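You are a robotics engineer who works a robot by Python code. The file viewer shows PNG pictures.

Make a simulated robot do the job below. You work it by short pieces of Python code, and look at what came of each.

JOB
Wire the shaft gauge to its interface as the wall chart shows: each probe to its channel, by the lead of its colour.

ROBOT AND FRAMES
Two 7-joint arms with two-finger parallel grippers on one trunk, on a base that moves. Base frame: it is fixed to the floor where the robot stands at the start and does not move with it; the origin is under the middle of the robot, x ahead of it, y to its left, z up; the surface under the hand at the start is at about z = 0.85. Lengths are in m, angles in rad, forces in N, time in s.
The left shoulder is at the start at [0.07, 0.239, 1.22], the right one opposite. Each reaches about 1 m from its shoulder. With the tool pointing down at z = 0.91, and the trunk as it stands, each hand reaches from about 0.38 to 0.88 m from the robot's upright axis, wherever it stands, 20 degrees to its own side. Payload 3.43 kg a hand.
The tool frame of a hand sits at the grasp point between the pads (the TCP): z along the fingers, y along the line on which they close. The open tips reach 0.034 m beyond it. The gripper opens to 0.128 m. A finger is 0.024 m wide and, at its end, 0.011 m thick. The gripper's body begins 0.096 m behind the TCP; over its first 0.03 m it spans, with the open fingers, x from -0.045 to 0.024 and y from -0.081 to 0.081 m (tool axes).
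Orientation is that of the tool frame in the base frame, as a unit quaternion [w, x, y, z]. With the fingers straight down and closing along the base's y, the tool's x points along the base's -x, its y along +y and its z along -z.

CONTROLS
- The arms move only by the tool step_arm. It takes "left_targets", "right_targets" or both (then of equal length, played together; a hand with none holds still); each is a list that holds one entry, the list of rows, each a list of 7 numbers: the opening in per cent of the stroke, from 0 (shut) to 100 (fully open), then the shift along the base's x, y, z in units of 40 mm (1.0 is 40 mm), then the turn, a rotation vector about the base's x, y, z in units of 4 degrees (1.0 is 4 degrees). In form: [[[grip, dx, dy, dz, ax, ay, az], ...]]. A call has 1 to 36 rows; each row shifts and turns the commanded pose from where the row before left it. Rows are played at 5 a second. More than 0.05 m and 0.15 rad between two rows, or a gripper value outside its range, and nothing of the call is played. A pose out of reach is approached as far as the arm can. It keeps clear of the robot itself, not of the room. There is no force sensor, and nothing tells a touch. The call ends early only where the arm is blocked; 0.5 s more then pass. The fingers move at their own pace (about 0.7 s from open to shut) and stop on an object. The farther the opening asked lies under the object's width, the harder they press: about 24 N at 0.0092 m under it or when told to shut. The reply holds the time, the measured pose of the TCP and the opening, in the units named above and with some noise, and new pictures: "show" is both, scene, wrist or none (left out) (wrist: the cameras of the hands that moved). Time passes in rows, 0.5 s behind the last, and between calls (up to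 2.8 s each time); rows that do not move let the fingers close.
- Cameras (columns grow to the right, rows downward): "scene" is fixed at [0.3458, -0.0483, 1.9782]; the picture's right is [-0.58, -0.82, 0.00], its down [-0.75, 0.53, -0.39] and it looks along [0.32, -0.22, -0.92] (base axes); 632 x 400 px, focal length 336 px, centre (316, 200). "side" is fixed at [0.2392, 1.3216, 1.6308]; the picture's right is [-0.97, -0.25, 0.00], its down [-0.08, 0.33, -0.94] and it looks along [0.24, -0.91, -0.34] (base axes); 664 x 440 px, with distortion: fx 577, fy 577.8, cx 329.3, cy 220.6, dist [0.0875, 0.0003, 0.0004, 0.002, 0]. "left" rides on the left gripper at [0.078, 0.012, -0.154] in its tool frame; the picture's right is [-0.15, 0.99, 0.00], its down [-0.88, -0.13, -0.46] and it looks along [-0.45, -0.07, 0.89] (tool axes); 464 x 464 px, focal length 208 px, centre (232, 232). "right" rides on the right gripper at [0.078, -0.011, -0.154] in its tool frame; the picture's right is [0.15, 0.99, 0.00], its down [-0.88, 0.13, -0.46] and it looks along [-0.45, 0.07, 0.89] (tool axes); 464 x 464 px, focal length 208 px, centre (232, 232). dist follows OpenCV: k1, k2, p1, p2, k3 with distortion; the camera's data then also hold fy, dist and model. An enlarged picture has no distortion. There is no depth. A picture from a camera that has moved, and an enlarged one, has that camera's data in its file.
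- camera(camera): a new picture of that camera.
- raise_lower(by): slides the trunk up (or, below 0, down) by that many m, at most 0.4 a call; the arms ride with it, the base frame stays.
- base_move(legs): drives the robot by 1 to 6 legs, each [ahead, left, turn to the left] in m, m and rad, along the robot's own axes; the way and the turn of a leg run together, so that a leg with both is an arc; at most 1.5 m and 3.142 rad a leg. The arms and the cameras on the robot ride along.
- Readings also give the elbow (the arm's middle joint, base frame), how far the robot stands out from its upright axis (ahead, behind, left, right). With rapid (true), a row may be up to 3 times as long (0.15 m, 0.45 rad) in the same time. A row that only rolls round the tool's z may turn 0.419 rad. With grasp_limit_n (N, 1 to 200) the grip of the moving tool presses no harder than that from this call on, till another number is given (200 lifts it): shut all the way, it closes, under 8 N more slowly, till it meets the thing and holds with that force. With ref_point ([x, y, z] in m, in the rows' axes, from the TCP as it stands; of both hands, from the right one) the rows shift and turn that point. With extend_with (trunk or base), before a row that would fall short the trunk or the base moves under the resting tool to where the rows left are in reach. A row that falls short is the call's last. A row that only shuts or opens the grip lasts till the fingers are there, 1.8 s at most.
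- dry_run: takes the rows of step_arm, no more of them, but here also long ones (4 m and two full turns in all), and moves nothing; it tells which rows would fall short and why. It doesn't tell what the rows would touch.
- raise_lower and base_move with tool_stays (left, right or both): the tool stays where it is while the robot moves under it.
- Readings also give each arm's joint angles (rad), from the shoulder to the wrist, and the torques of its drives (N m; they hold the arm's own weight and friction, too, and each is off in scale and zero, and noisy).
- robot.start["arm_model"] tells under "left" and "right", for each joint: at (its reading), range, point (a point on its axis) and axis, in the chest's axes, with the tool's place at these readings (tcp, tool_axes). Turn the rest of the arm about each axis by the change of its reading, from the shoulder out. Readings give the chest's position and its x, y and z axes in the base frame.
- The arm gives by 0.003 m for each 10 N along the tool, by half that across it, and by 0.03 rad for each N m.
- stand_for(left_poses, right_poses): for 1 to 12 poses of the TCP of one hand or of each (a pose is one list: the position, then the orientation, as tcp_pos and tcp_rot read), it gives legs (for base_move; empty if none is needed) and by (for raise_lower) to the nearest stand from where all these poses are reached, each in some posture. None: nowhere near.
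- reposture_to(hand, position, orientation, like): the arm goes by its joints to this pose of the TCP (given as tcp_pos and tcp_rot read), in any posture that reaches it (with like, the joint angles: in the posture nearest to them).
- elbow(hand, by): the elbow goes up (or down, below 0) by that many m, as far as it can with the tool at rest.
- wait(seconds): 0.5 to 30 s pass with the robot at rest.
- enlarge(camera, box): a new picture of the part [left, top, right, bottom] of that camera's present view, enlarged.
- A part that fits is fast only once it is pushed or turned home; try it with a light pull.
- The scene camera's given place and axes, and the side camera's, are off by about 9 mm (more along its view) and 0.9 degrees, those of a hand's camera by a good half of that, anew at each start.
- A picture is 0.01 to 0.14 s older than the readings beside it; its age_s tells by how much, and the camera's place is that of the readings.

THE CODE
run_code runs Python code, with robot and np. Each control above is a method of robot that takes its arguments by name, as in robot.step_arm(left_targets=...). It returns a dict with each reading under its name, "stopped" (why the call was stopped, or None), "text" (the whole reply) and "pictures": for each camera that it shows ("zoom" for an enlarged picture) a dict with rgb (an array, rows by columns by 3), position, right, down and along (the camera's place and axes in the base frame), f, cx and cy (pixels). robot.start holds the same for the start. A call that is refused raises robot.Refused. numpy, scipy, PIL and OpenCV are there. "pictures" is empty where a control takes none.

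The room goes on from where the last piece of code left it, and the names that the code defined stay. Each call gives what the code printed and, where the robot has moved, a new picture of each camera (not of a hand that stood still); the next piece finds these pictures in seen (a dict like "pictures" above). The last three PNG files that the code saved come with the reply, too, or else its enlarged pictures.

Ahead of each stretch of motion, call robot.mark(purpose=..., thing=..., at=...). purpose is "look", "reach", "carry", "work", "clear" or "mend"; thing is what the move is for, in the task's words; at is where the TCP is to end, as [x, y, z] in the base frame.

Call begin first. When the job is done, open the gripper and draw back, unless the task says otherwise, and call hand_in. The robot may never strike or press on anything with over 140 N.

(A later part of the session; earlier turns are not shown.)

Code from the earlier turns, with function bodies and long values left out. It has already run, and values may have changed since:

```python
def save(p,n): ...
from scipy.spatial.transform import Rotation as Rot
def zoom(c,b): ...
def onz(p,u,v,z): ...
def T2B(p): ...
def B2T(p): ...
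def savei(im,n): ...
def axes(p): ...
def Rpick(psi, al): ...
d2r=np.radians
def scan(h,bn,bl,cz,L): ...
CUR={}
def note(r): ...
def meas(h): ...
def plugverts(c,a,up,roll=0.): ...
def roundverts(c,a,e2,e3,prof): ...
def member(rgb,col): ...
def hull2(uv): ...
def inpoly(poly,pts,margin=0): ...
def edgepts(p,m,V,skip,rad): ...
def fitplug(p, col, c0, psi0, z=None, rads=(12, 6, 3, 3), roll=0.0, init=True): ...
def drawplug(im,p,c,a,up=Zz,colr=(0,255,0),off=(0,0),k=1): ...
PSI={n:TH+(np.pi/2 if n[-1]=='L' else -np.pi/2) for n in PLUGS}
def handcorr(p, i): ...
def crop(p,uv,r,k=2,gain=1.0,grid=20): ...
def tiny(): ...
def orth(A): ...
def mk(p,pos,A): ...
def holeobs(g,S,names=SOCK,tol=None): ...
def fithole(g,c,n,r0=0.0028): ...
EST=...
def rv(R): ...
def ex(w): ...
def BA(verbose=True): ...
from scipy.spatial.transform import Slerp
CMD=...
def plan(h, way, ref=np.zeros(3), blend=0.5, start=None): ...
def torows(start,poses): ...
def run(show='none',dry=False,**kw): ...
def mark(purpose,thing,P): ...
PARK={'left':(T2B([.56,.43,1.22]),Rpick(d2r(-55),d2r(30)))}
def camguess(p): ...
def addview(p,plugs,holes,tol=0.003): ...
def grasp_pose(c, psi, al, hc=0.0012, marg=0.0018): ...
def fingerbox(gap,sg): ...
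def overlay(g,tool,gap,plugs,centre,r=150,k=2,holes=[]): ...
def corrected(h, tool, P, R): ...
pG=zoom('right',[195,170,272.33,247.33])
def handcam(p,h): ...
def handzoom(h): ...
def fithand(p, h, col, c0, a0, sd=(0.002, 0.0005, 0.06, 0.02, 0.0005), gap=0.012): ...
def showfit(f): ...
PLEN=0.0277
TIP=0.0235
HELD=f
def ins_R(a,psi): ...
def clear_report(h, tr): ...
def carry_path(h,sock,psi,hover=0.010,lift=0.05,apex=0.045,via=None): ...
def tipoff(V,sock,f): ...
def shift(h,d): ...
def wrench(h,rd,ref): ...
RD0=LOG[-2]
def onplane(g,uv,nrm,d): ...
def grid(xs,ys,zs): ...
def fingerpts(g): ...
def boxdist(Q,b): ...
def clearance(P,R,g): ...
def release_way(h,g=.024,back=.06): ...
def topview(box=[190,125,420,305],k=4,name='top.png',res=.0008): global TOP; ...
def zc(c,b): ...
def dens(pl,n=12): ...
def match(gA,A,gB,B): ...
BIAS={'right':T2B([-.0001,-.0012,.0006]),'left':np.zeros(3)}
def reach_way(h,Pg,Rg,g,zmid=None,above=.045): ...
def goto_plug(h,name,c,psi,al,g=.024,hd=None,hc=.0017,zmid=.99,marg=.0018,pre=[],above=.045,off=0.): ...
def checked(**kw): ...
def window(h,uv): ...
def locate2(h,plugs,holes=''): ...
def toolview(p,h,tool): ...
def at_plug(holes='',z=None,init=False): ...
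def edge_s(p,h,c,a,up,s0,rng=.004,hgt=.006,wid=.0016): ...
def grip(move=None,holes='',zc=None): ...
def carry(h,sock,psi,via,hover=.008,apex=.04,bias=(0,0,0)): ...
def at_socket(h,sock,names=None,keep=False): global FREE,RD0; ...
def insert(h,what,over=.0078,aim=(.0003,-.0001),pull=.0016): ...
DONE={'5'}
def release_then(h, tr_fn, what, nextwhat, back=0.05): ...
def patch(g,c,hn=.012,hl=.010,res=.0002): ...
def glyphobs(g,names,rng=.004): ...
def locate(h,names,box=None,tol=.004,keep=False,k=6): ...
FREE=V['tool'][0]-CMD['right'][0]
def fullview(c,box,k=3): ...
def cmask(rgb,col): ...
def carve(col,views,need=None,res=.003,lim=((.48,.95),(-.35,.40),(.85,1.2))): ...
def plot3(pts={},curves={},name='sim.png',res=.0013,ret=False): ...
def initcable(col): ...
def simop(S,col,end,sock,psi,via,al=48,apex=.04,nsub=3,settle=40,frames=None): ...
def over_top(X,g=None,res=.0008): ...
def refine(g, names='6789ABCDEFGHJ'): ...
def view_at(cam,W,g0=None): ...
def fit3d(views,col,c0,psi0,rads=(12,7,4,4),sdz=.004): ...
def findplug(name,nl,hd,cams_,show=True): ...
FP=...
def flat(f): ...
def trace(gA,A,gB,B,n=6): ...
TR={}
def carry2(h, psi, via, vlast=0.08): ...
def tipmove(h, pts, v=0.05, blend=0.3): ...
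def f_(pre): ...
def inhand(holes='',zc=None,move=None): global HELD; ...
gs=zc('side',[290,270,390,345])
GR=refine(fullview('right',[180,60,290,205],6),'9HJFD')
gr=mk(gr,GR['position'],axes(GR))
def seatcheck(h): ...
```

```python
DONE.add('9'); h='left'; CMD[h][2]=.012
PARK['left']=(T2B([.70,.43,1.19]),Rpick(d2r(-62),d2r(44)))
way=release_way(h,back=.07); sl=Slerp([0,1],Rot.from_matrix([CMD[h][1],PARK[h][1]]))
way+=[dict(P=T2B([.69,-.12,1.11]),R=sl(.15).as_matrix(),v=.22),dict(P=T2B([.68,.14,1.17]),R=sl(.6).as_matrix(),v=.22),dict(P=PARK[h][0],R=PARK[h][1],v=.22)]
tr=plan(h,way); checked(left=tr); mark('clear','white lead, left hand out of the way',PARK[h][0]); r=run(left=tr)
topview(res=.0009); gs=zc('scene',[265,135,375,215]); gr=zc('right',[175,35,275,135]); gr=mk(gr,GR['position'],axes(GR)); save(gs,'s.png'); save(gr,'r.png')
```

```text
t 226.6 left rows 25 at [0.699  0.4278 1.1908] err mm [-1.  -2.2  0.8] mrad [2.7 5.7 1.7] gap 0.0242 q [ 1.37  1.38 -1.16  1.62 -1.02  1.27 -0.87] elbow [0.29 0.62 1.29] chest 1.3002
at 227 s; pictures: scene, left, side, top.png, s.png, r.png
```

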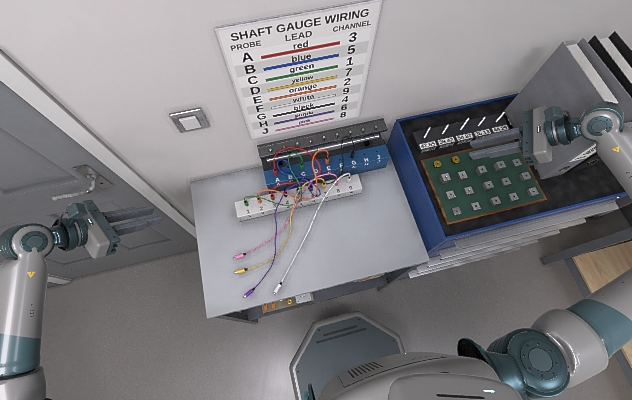

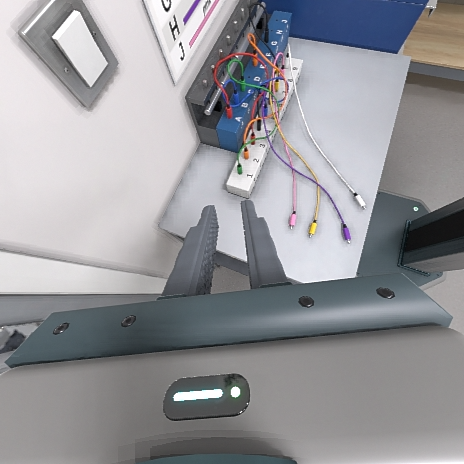

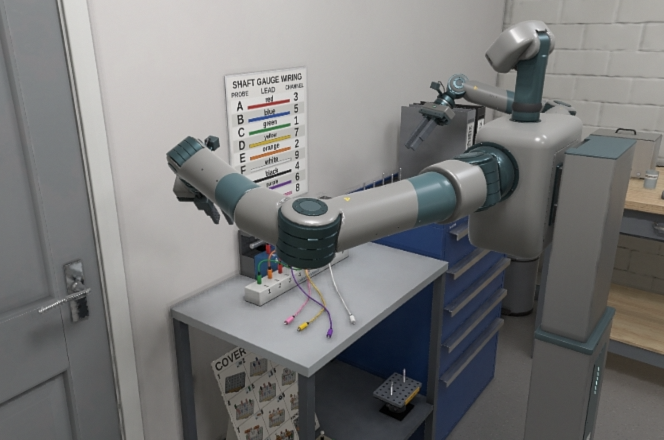

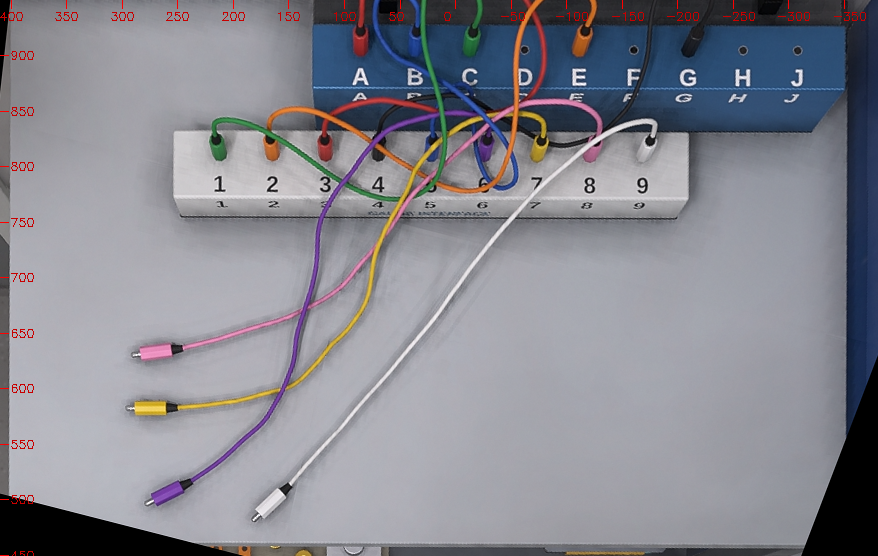

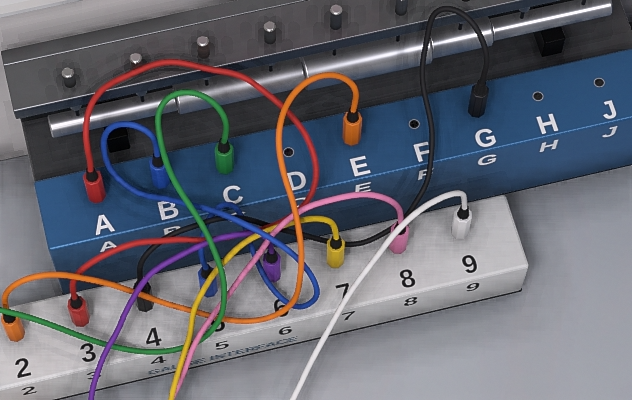

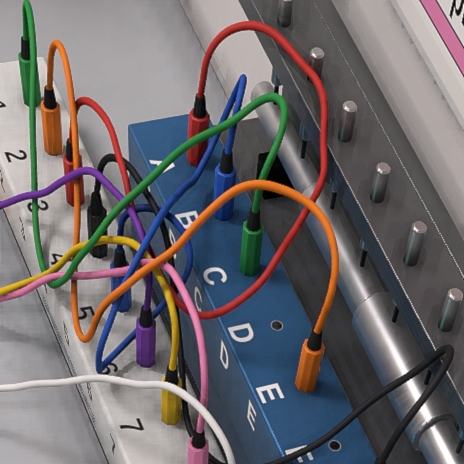

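```python
TR['orange']=trace(gr,[(318,330),(331,290),(333,245),(318,210),(290,192),(258,184),(228,196),(190,232),(150,268),(115,295),(98,325),(88,338),(78,320),(76,250)],gs,[(353,105),(352,88),(340,76),(320,75),(298,88),(284,112),(281,140),(287,180),(296,225),(299,265),(294,300),(275,319),(240,319),(190,303)])
TR['red']=trace(gr,[(200,90),(205,55),(222,32),(252,27),(285,42),(310,70),(323,110),(323,170),(305,215),(275,260),(240,300),(210,315),(185,305)],gs,[(92,165),(88,125),(100,88),(130,70),(165,63),(220,77),(265,105),(295,135),(314,170),(314,200),(298,226)])
for c in('orange','red'): print(c,np.round(TR[c]*1e3).astype(int).tolist())
GL=refine(fullview('left',[215,0,330,130],6),'DFHJ')
for n,nl,hd in[('yellowL',(.583,.275),90),('pinkL',(.633,.271),100),('purpleL',(.505,.258),115),('whiteL',(.496,.166),133)]:
    FP[n]=findplug(n,nl,hd,[('scene',None),('left',GL),('side',None)])
savei(np.vstack([np.hstack([FP[n]['im'] for n in r_]) for r_ in(('yellowL','pinkL'),('purpleL','whiteL'))])[:, :],'f.png')
```

```text
orange [[871, -99, 973], [873, -97, 993], [875, -84, 1008], [871, -66, 1012], [858, -51, 1012], [841, -42, 1008], [825, -40, 997], [809, -39, 985], [793, -39, 973], [777, -36, 961], [766, -33, 945], [758, -28, 927], [757, -14, 913], [760, 5, 911], [766, 23, 919]]
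red [[868, 83, 977], [874, 81, 995], [890, 75, 1005], [906, 63, 1005], [914, 46, 1003], [913, 26, 1006], [911, 8, 998], [905, -9, 990], [895, -25, 984], [881, -39, 980], [865, -50, 974], [848, -58, 967], [831, -61, 958], [813, -55, 954]]
refine DHJ [ 0.4  0.7 -0.2 -0.3  0.1  1. ]
yellowL [0.5826 0.2738 0.8551] heading 90.5 pitch 1.0 rms 0.48
pinkL [0.6332 0.2692 0.8555] heading 97.8 pitch 0.1 rms 0.32
purpleL [0.5057 0.2588 0.855 ] heading 116.6 pitch 1.0 rms 0.84
whiteL [0.4968 0.1662 0.8556] heading 133.2 pitch 1.6 rms 0.75
at 227 s; pictures: f.png
```

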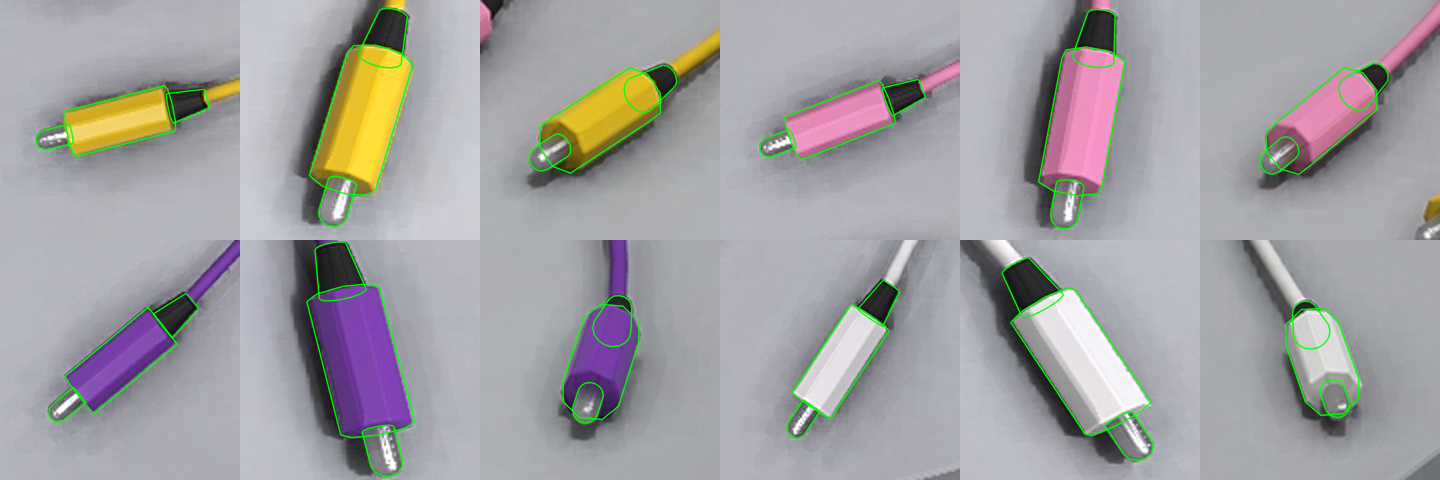

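```python
for n in('yellowL','pinkL','purpleL','whiteL'):
    EST['P'][n]=flat(FP[n]); PSI[n]=FP[n]['psi']
STILL={'yellowL','pinkL','purpleL','whiteL'}; BIAS['right']=T2B([-.0008,-.0017,.0002])
tr,Pg=goto_plug('right','yellowL',EST['P']['yellowL'],PSI['yellowL'],d2r(50),g=.024,hc=.0018,marg=.004,zmid=1.08,above=.06)
checked(right=tr); mark('reach','yellow lead, left plug',Pg); r=run(right=tr)
at_plug('')
```

```text
clearance {}
t 232.4 right rows 23 at [0.584  0.2502 0.8806] err mm [ 0.5 -1.4 -1.5] mrad [-4.2 -1.9  1. ] gap 0.0236 q [ 0.97  0.05 -1.55  1.57 -2.09  0.69 -0.1 ] elbow [ 0.54 -0.27  1.06] chest 1.298
marks ['purpleL', 'pinkL'] res 1.0 shift [-0.  -1.4  0.6] [-0.  -0.2  0.7] tool-cmd [-0.2 -2.1 -0.5]
plug vs plan [-0.1 -0.1  0. ] -0.1 deg rms 0.95 119
to go [-0.7  0.3  0.1]
at 232 s; pictures: scene, right, side, o.png
```

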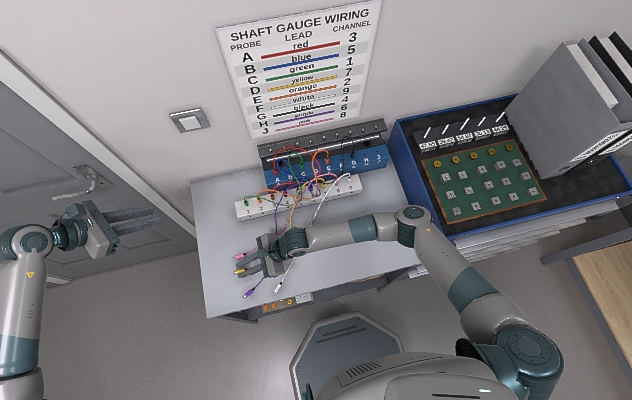

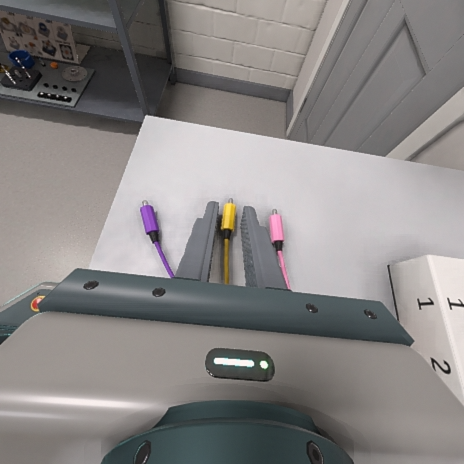

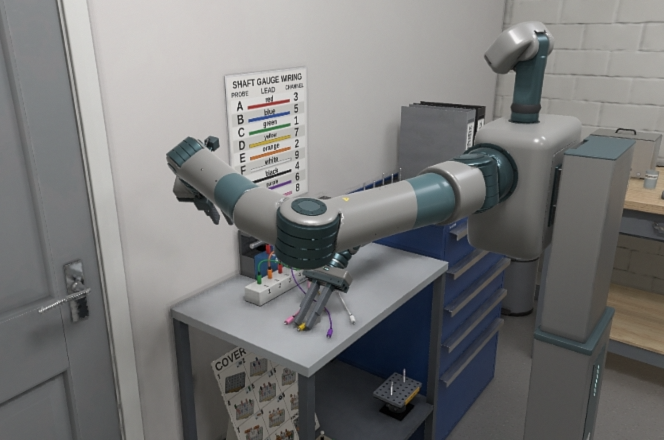

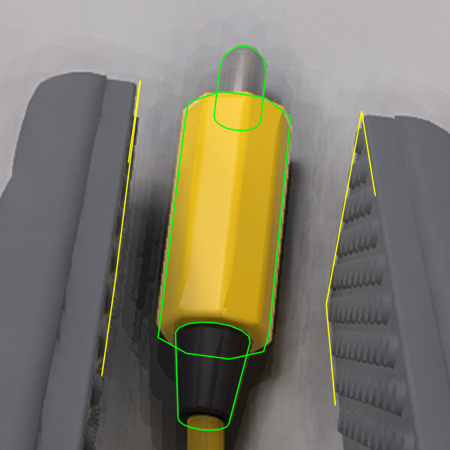

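```python
grip(move=T2B([-.0005,0,0]))
b=np.array([.0015,.001,0])
tr=carry2('right',0.,[(.59,.275,.925,.12),(.65,.13,1.01,.42),(.705,-.02,1.03,.72),(.80,-.078,1.025,.95,.16),(*(b+[.849,-.082,1.005]),1.,.12),(*(b+[.849,-.082,.943]),1.,.07)])
checked(right=tr); mark('carry','yellow lead, plug to probe D',tr[-1][0]); r=run(right=tr)
V=at_socket('right','D'); save(zoom('right',[130,110,330,310]),'r.png'); save(zoom('left',[205,0,315,110]),'l.png')
```

```text
t 233.0 right rows 2 at [0.5841 0.2501 0.8806] err mm [ 1.  -1.5 -1.5] mrad [-3.2 -0.4  1.7] gap 0.0118 q [ 0.97  0.05 -1.55  1.57 -2.09  0.69 -0.1 ] elbow [ 0.54 -0.27  1.06] chest 1.298
marks ['purpleL', 'pinkL'] res 0.9 shift [ 0.1 -1.7  0.5] [-0.  -0.2  0.6] tool-cmd [ 0.5 -2.4 -0.6]
front 0.56 (31) rear -0.60 (32) len 28.86
in hand [-3.8  0.  35.7] pitch 49.9 C2 margin 5.2 axis over C1 5.0
min clearance {'blue': array([ 28.2, 150. ])}
t 238.7 right rows 25 at [ 0.8262 -0.083   0.9906] err mm [ 1.6 -2.  -0.8] mrad [-5.6 -3.2  4. ] gap 0.0 q [ 1.62  0.32 -2.    1.77 -2.38  1.18 -1.38] elbow [ 0.6  -0.38  1.31] chest 1.3024
slip front -0.48 (13) rear 3.92 (0)
holes FHJ glyphs AGH px 0.27 max 0.6 shift [-1.5  1.1 -0.9] [ 0.4  0.4 -0.3] tool-cmd [-0.6 -0.9 -1.3]
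tip - socket (n,l,z) mm [-17.42 -29.23  12.27] lean deg [-0.  -0.3]
at 239 s; pictures: scene, right, side, o.png, r.png, l.png
```

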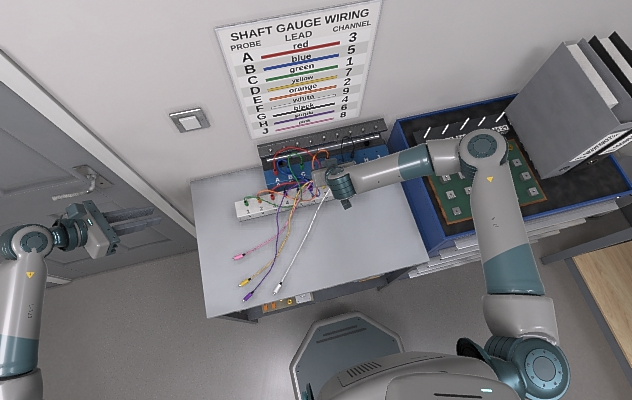

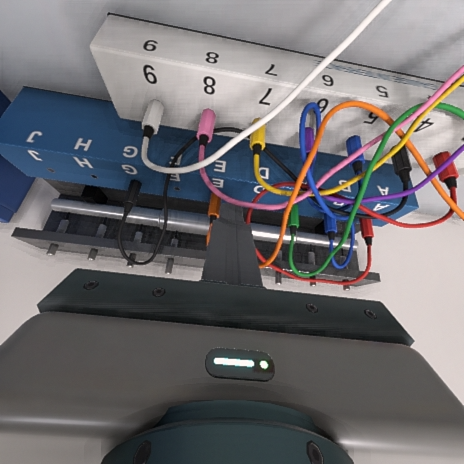

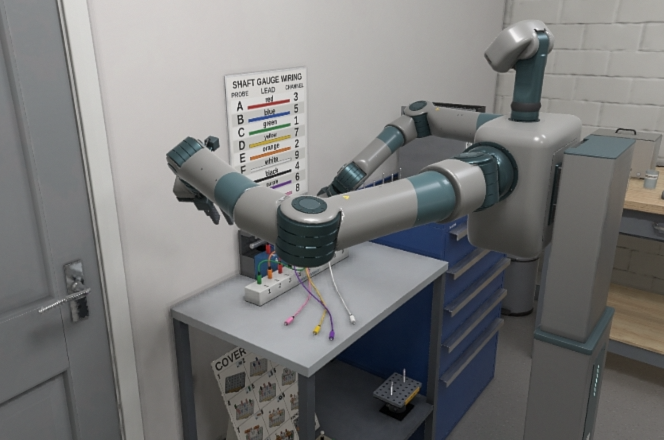

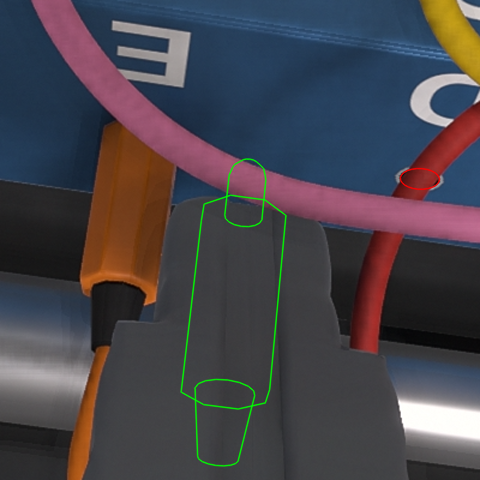

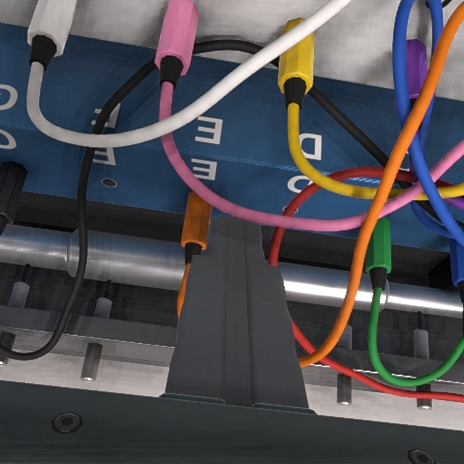

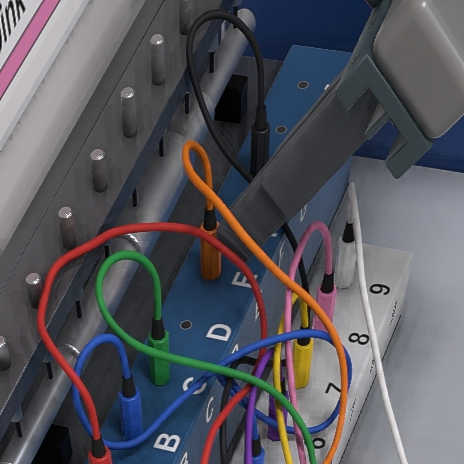

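```python
topview(box=[200,150,380,310],res=.0009); save(zoom('left',[230,80,390,250]),'l.png'); save(zoom('side',[270,255,380,345]),'s.png')
```

```text
at 239 s; pictures: top.png, l.png, s.png
```

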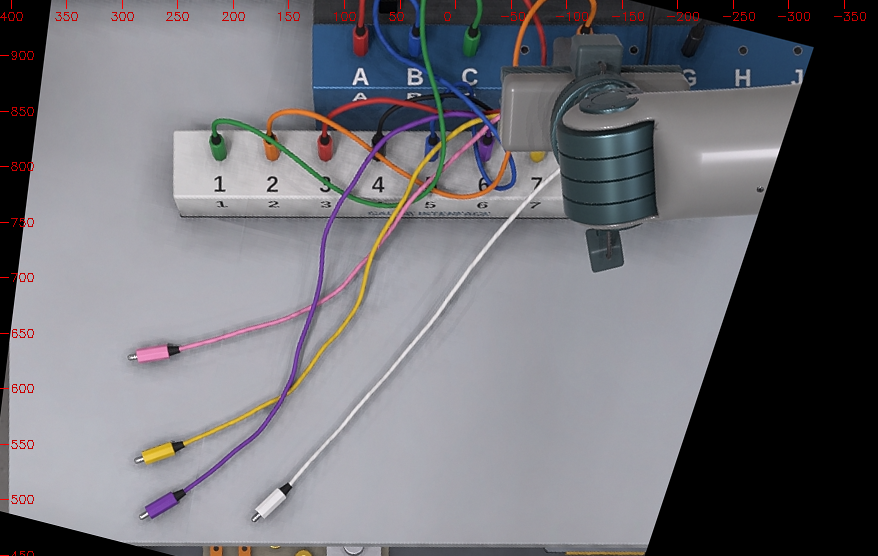

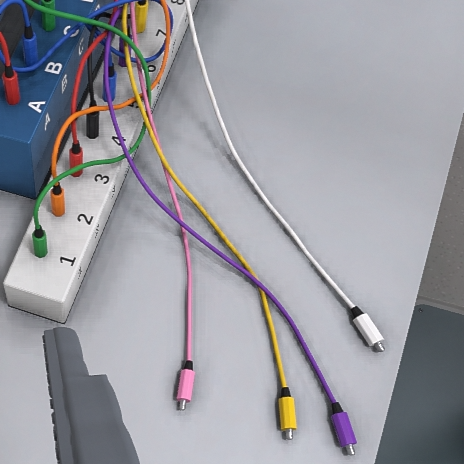

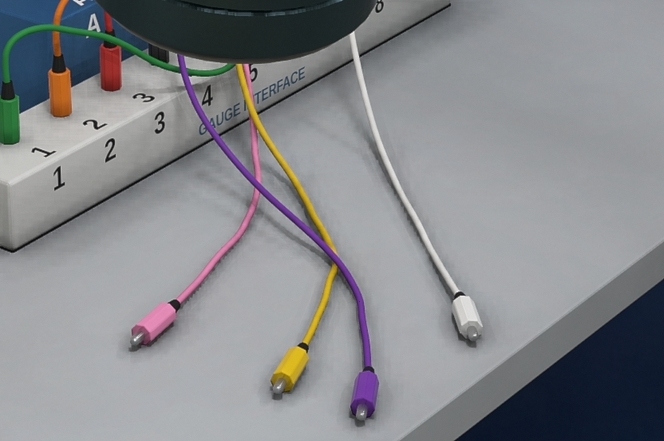

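```python
savei(np.hstack([HELD['pic']['rgb'][130:450,110:330],pG['rgb'][130:450,110:330]]).repeat(2,0).repeat(2,1),'o.png')
for n,nl,hd in[('yellowL',(.541,.267),110),('pinkL',(.633,.273),98),('purpleL',(.495,.265),120),('whiteL',(.4968,.1662),133)]:
    FP[n]=findplug(n,nl,hd,[('scene',None),('left',GL),('side',None)]); EST['P'][n]=flat(FP[n]); PSI[n]=FP[n]['psi']
savei(np.hstack([FP[n]['im'] for n in('yellowL','purpleL')]),'f.png')
```

```text
yellowL [0.5422 0.2666 0.8552] heading 109.7 pitch 0.7 rms 0.82
pinkL [0.6315 0.2717 0.8554] heading 99.4 pitch 0.4 rms 0.33
purpleL [0.495  0.2641 0.8557] heading 120.7 pitch 0.6 rms 0.73
whiteL [0.497  0.1659 0.8559] heading 133.1 pitch 1.5 rms 0.75
at 239 s; pictures: o.png, f.png
```

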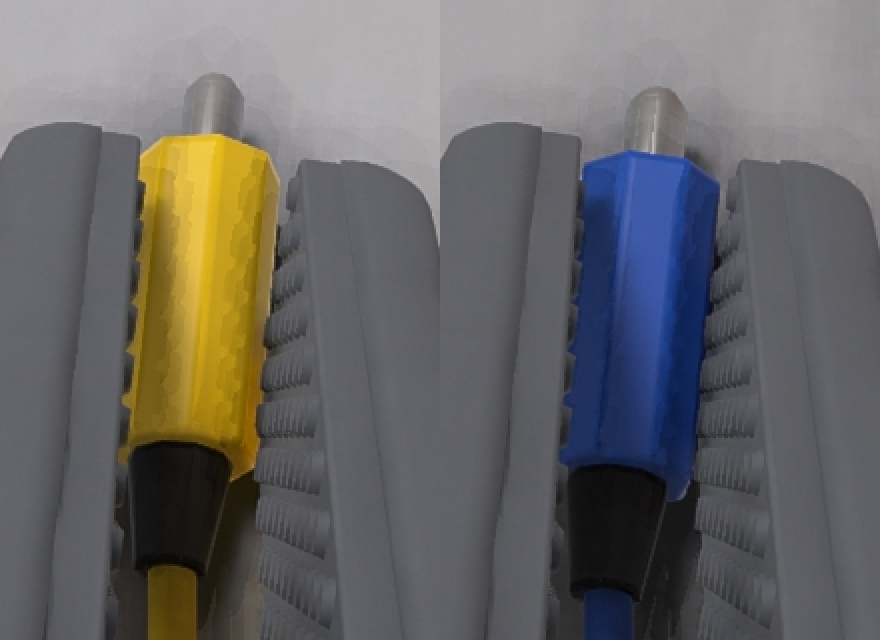

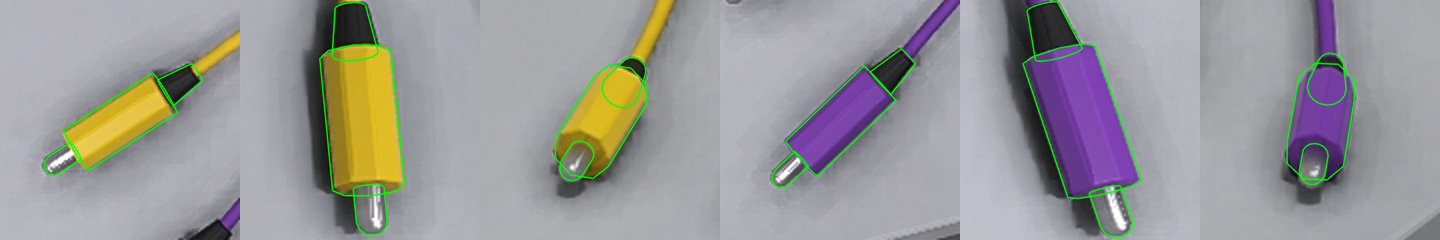

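```python
STILL={'pinkL','purpleL','whiteL'}; BIAS['right']=T2B([0,-.002,-.0004]); h='right'; P,R,_=CMD[h]
pre=[dict(P=P+[0,0,.035]-R[:,2]*.035,v=.14,g=0.)]
tr,Pg=goto_plug(h,'yellowL',EST['P']['yellowL'],PSI['yellowL'],d2r(48),g=.024,hc=.0011,marg=.0016,zmid=1.04,above=.05,pre=pre)
checked(right=tr); mark('mend','yellow lead, left plug that slipped out',Pg); r=run(right=tr)
at_plug('')
```

```text
clearance {}
t 243.5 right rows 22 at [0.5489 0.2483 0.8814] err mm [-0.4 -0.5 -1.2] mrad [-3.1 -1.6  7.8] gap 0.0236 q [ 1.04  0.01 -1.58  1.48 -1.64  0.77 -0.65] elbow [ 0.55 -0.25  1.08] chest 1.2979
marks ['purpleL', 'pinkL'] res 0.6 shift [ 1.  -1.9  0.8] [-0.  -0.1 -0. ] tool-cmd [ 0.4 -2.3  0.1]
plug vs plan [-0.2 -0.1  0. ] -0.2 deg rms 0.94 120
to go [-0.7  0.2 -0.4]
at 244 s; pictures: scene, right, side, o.png
```

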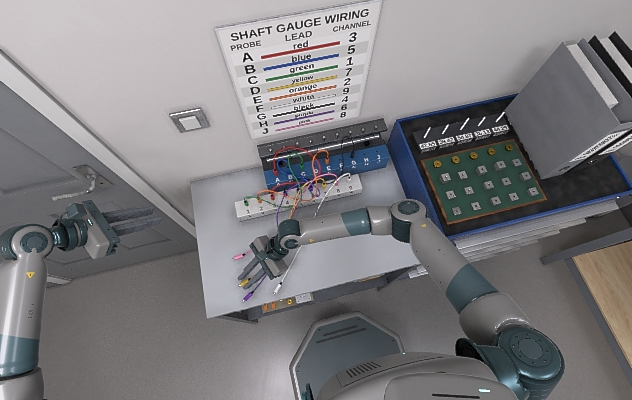

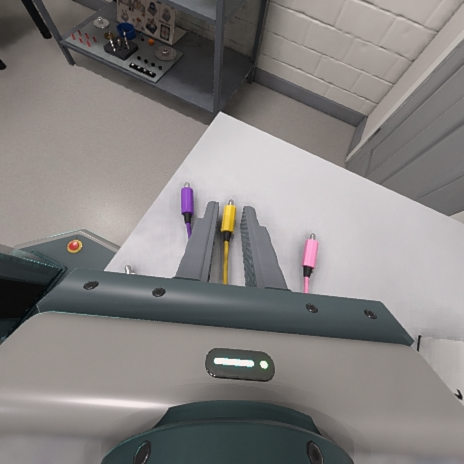

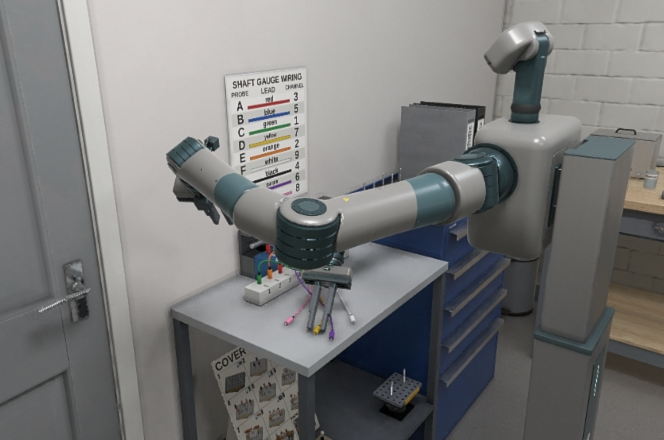

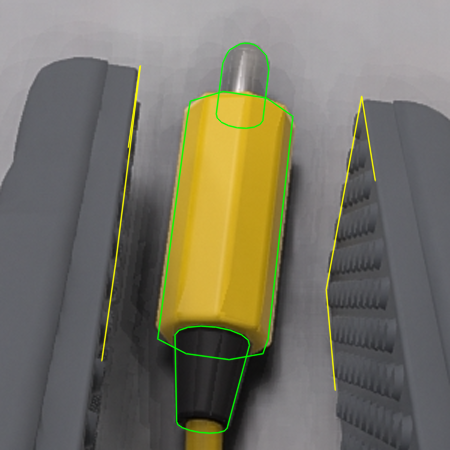

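```python
mark('reach','yellow lead\'s free plug',CMD['right'][0])
grip(move=T2B([-.0006,0,-.0006]))
print(HELD.keys(), HELD['c'],HELD['a'])
topview()
```

```text
t 244.2 right rows 2 at [0.5486 0.2478 0.881 ] err mm [-0.1 -1.  -1. ] mrad [-3.  -1.9  1.5] gap 0.0114 q [ 1.04  0.02 -1.59  1.48 -1.65  0.76 -0.63] elbow [ 0.55 -0.25  1.08] chest 1.298
marks ['purpleL', 'pinkL'] res 0.5 shift [ 0.8 -1.5  0.7] [-0.  -0.1 -0. ] tool-cmd [ 0.8 -2.9  0.4]
front 0.28 (29) rear -0.76 (24) len 28.74
in hand [-5.2  0.  34.1] pitch 48.0 C2 margin 2.7 axis over C1 4.8
dict_keys(['c', 'a', 'up', 'pic', 'h', 'name']) [-0.0052  0.      0.0341] [ 0.6694 -0.      0.7429]
at 244 s; pictures: scene, right, side, o.png, top.png
```

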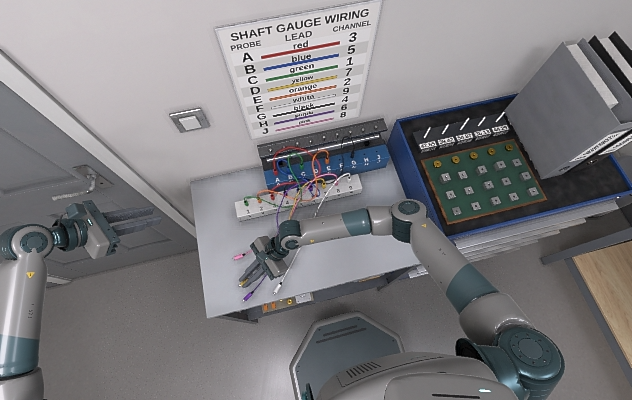

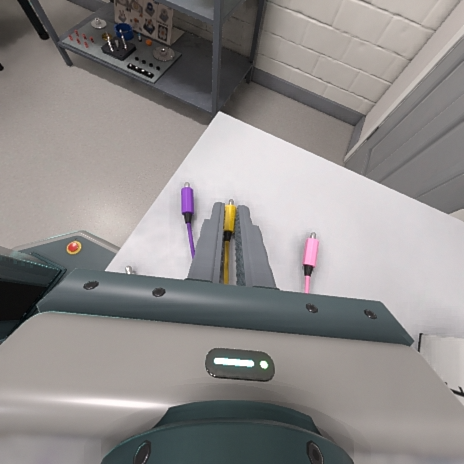

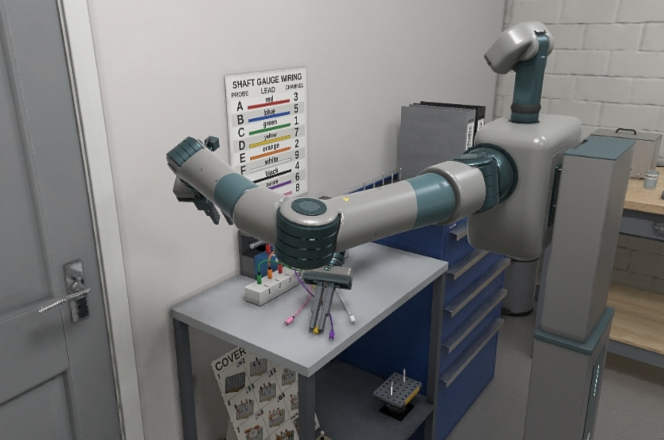

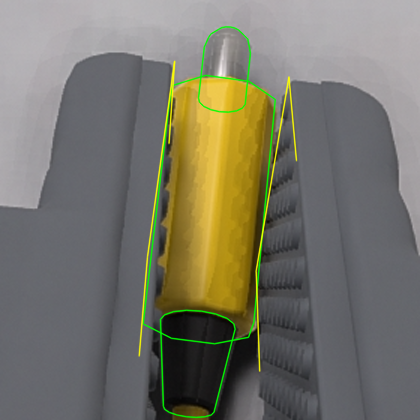

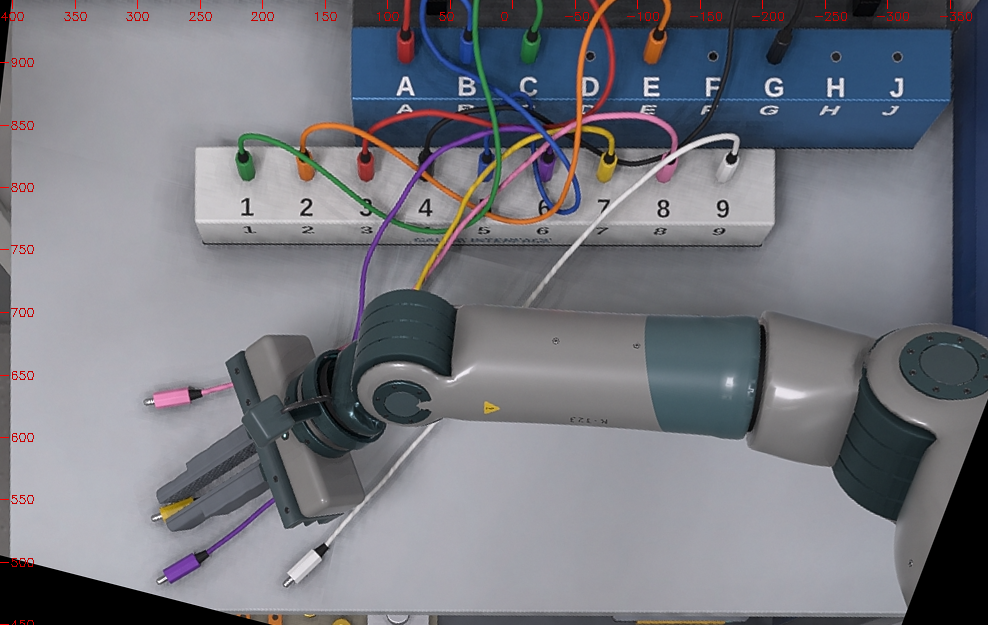

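```python
b=np.array([.0006,.001,.001])
via=[(.55,.27,.925,.12,.15),(.65,.13,1.01,.42,.18),(.705,-.02,1.03,.72,.18),(.80,-.078,1.025,.95,.16),tuple(b+[.849,-.082,1.005])+(1.,.12),tuple(b+[.849,-.082,.943])+(1.,.07)]
tr=carry2('right',0.,via); checked(right=tr); print(len(tr))
tip=HELD['c']+HELD['a']*TIP
for i,(p,R,g) in enumerate(tr): print(i,np.round(B2T(p+R@tip),3),g)
```

```text
min clearance {'blue': array([ 26.7, 149. ])}
26
0 [0.534 0.291 0.859] 0.0
1 [0.536 0.288 0.873] 0.0
2 [0.541 0.282 0.895] 0.0
3 [0.551 0.268 0.918] 0.0
4 [0.566 0.248 0.937] 0.0
5 [0.583 0.223 0.953] 0.0
6 [0.602 0.198 0.969] 0.0
7 [0.62  0.172 0.984] 0.0
8 [0.637 0.146 0.999] 0.0
9 [0.653 0.118 1.009] 0.0
10 [0.666 0.086 1.016] 0.0
11 [0.678 0.054 1.02 ] 0.0
12 [0.69  0.021 1.024] 0.0
13 [ 0.705 -0.008  1.028] 0.0
14 [ 0.725 -0.031  1.029] 0.0
15 [ 0.751 -0.048  1.028] 0.0
16 [ 0.777 -0.063  1.026] 0.0
17 [ 0.802 -0.074  1.022] 0.0
18 [ 0.825 -0.079  1.015] 0.0
19 [ 0.841 -0.08   1.006] 0.0
20 [ 0.849 -0.081  0.994] 0.0
21 [ 0.85  -0.081  0.981] 0.0
22 [ 0.85  -0.081  0.967] 0.0
23 [ 0.85  -0.081  0.955] 0.0
24 [ 0.85  -0.081  0.947] 0.0
25 [ 0.85  -0.081  0.944] 0.0
at 244 s; pictures: scene, side
```

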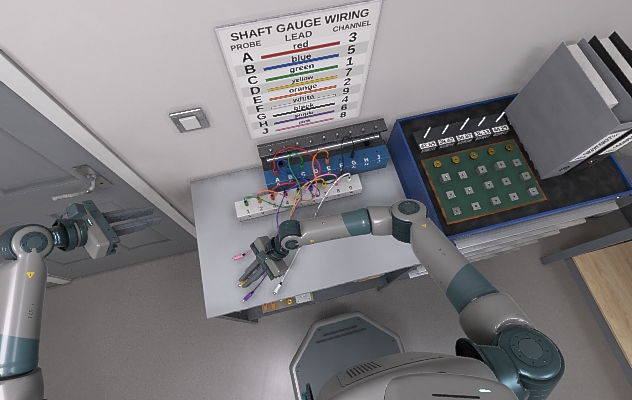

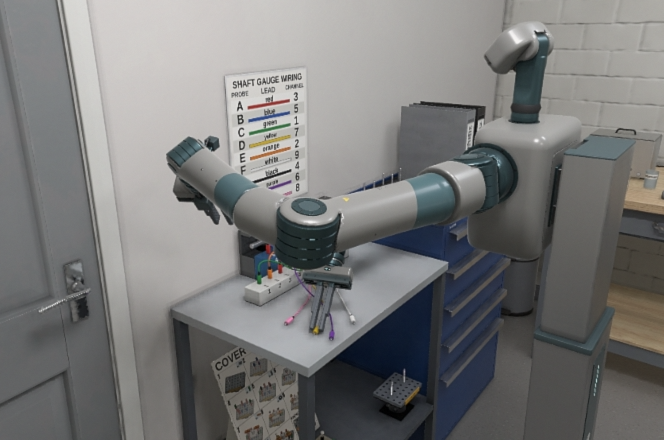

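```python
mark('carry','yellow lead\'s plug to probe D',tr[-1][0])
r=run(right=tr[:13]); TR2=tr[13:]
p=handzoom('right'); c,a,up=HELD['c'],HELD['a'],HELD['up']
s1,g1=edge_s(p,'right',c,a,up,PLEN/2,.003); s2,g2=edge_s(p,'right',c,a,up,-PLEN/2,.003); r2,_=edge_s(HELD['pic'],'right',c,a,up,-PLEN/2,.003); r1,_=edge_s(HELD['pic'],'right',c,a,up,PLEN/2,.003)
print('slip front %.2f (%.0f) rear %.2f (%.0f)'%((s1-r1)*1e3,g1,(s2-r2)*1e3,g2))
savei(p['rgb'],'o.png'); topview()
savei(zoom('left',[180,0,340,160])['rgb'],'l.png')
```

```text
t 247.6 right rows 13 at [0.6856 0.0088 1.0763] err mm [-0.1 -0.6  0.6] mrad [-5.7  4.2  3.2] gap 0.0114 q [ 1.69  0.27 -1.7   1.89 -1.77  1.32 -1.04] elbow [ 0.6  -0.36  1.34] chest 1.2981
slip front -0.04 (28) rear -0.08 (34)
at 248 s; pictures: scene, right, side, o.png, top.png, l.png
```

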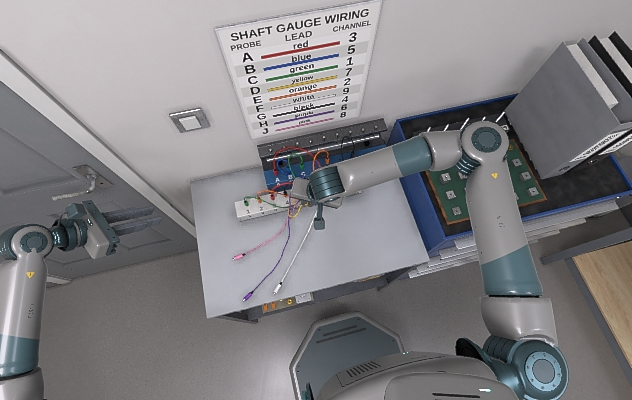

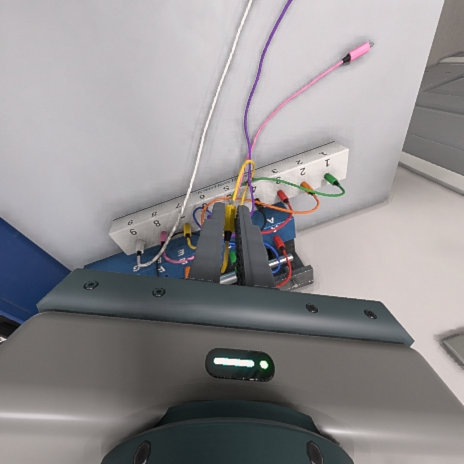

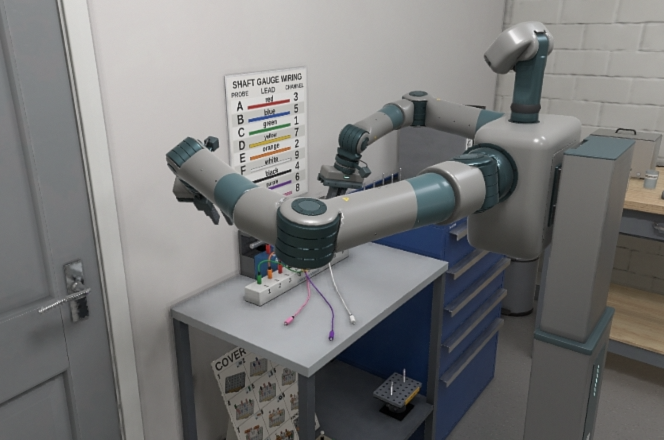

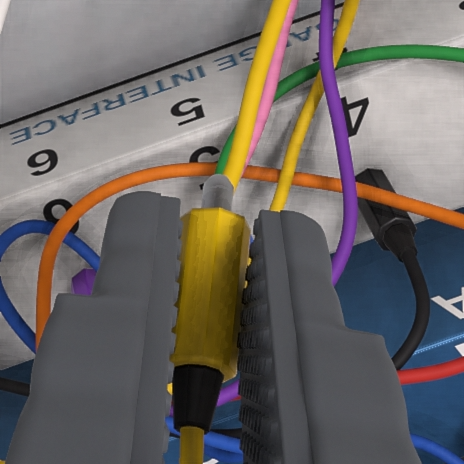

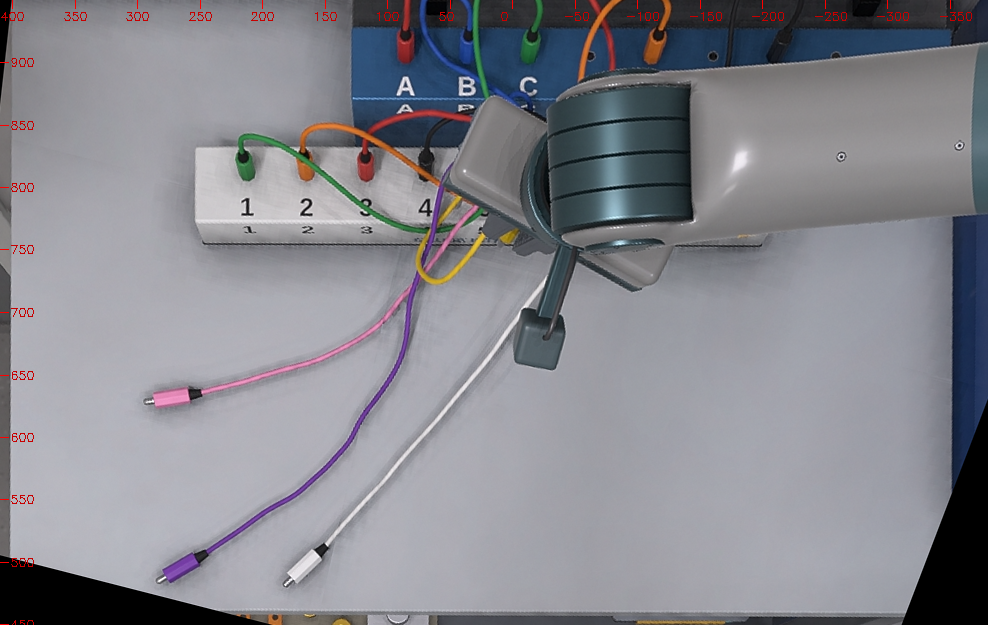

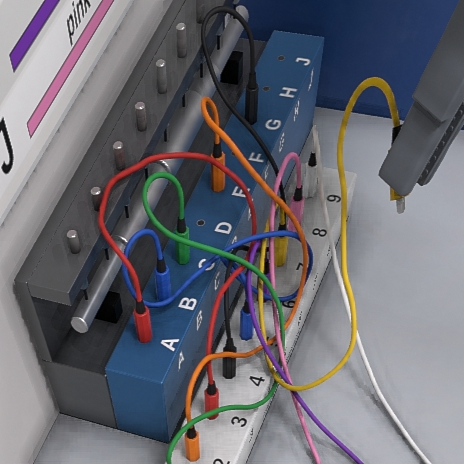

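```python
mark('carry','yellow lead\'s plug to probe D',TR2[-1][0])
r=run(right=TR2)
V=at_socket('right','D'); print(HELD['d'])
savei(zoom('left',[205,0,315,110])['rgb'],'l.png'); savei(zoom('right',[150,110,310,270])['rgb'],'r.png')
```

```text
t 250.6 right rows 13 at [ 0.8233 -0.0827  0.9891] err mm [ 0.4 -1.7 -0.3] mrad [-1.9  0.7  3.4] gap 0.0114 q [ 1.61  0.33 -2.    1.79 -2.43  1.2  -1.35] elbow [ 0.6  -0.39  1.31] chest 1.3018
slip front -0.04 (17) rear -0.12 (69)
holes FHJ glyphs AGH px 0.30 max 0.7 shift [-0.8  0.9 -0.1] [-0.1  0.3  0.2] tool-cmd [-0.7 -1.  -0.3]
tip - socket (n,l,z) mm [-18.6  -29.08  14.22] lean deg [-0.2 -0.1]
[-0.0186 -0.0291  0.0142]
at 251 s; pictures: scene, right, side, o.png, l.png, r.png
```

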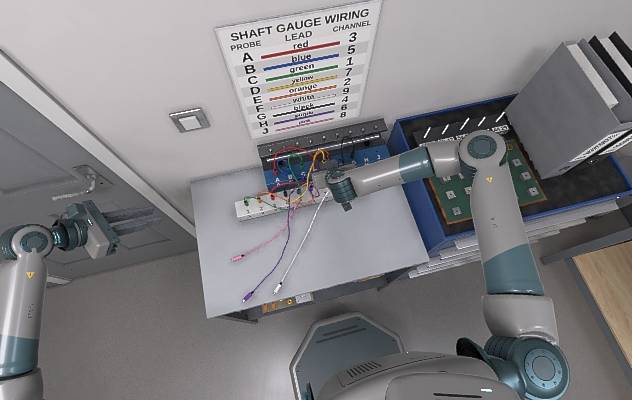

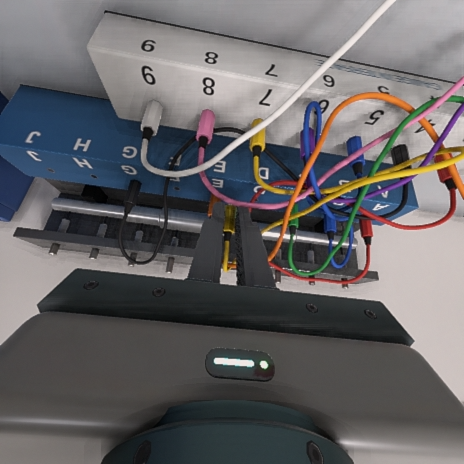

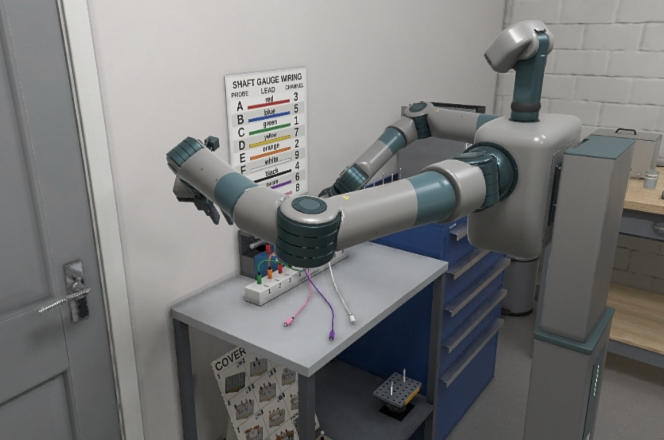

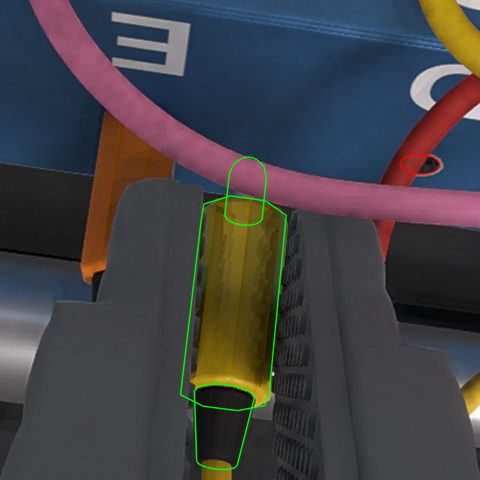

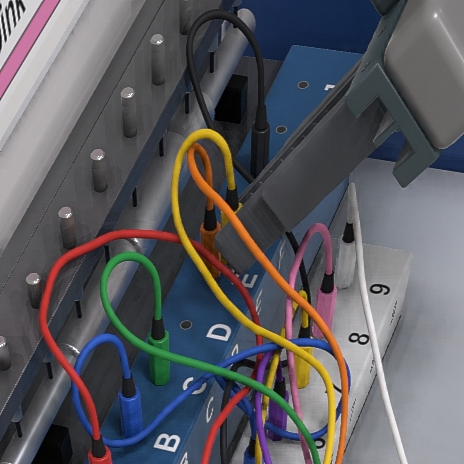

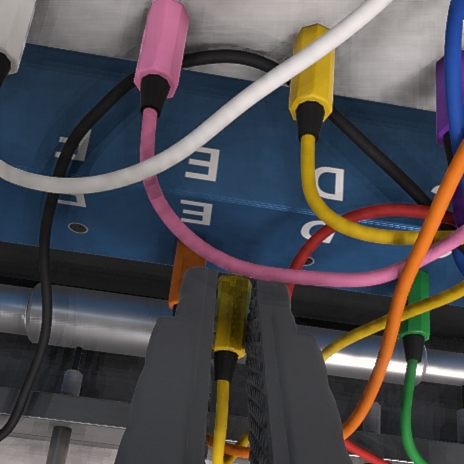

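```python
tr=tipmove('right',[(-.018,-.026,.006),(-.015,-.002,.006),(0.0003,0,.0055)],v=.04); checked(right=tr)
mark('carry','yellow lead\'s plug to probe D',tr[-1][0])
r=run(right=tr)
V=at_socket('right','D'); print(HELD['d'])
savei(zoom('left',[205,0,315,110])['rgb'],'l.png'); savei(zoom('right',[150,110,310,270])['rgb'],'r.png')
```

```text
t 252.8 right rows 8 at [ 0.8426 -0.0531  0.9803] err mm [ 0.9 -1.2 -0.4] mrad [-4.9  4.  -2. ] gap 0.0114 q [ 1.6   0.25 -2.    1.67 -2.4   1.16 -1.37] elbow [ 0.6  -0.35  1.3 ] chest 1.3023
slip front -0.04 (19) rear -0.12 (70)
holes FH glyphs AEG px 0.29 max 0.8 shift [-1.   0.7 -0.7] [0.9 0.2 1.8] tool-cmd [-0.2 -0.7 -0.9]
tip - socket (n,l,z) mm [0.7  0.2  4.84] lean deg [-0.3 -0.1]
[0.0007 0.0002 0.0048]
at 253 s; pictures: scene, right, side, o.png, l.png, r.png
```

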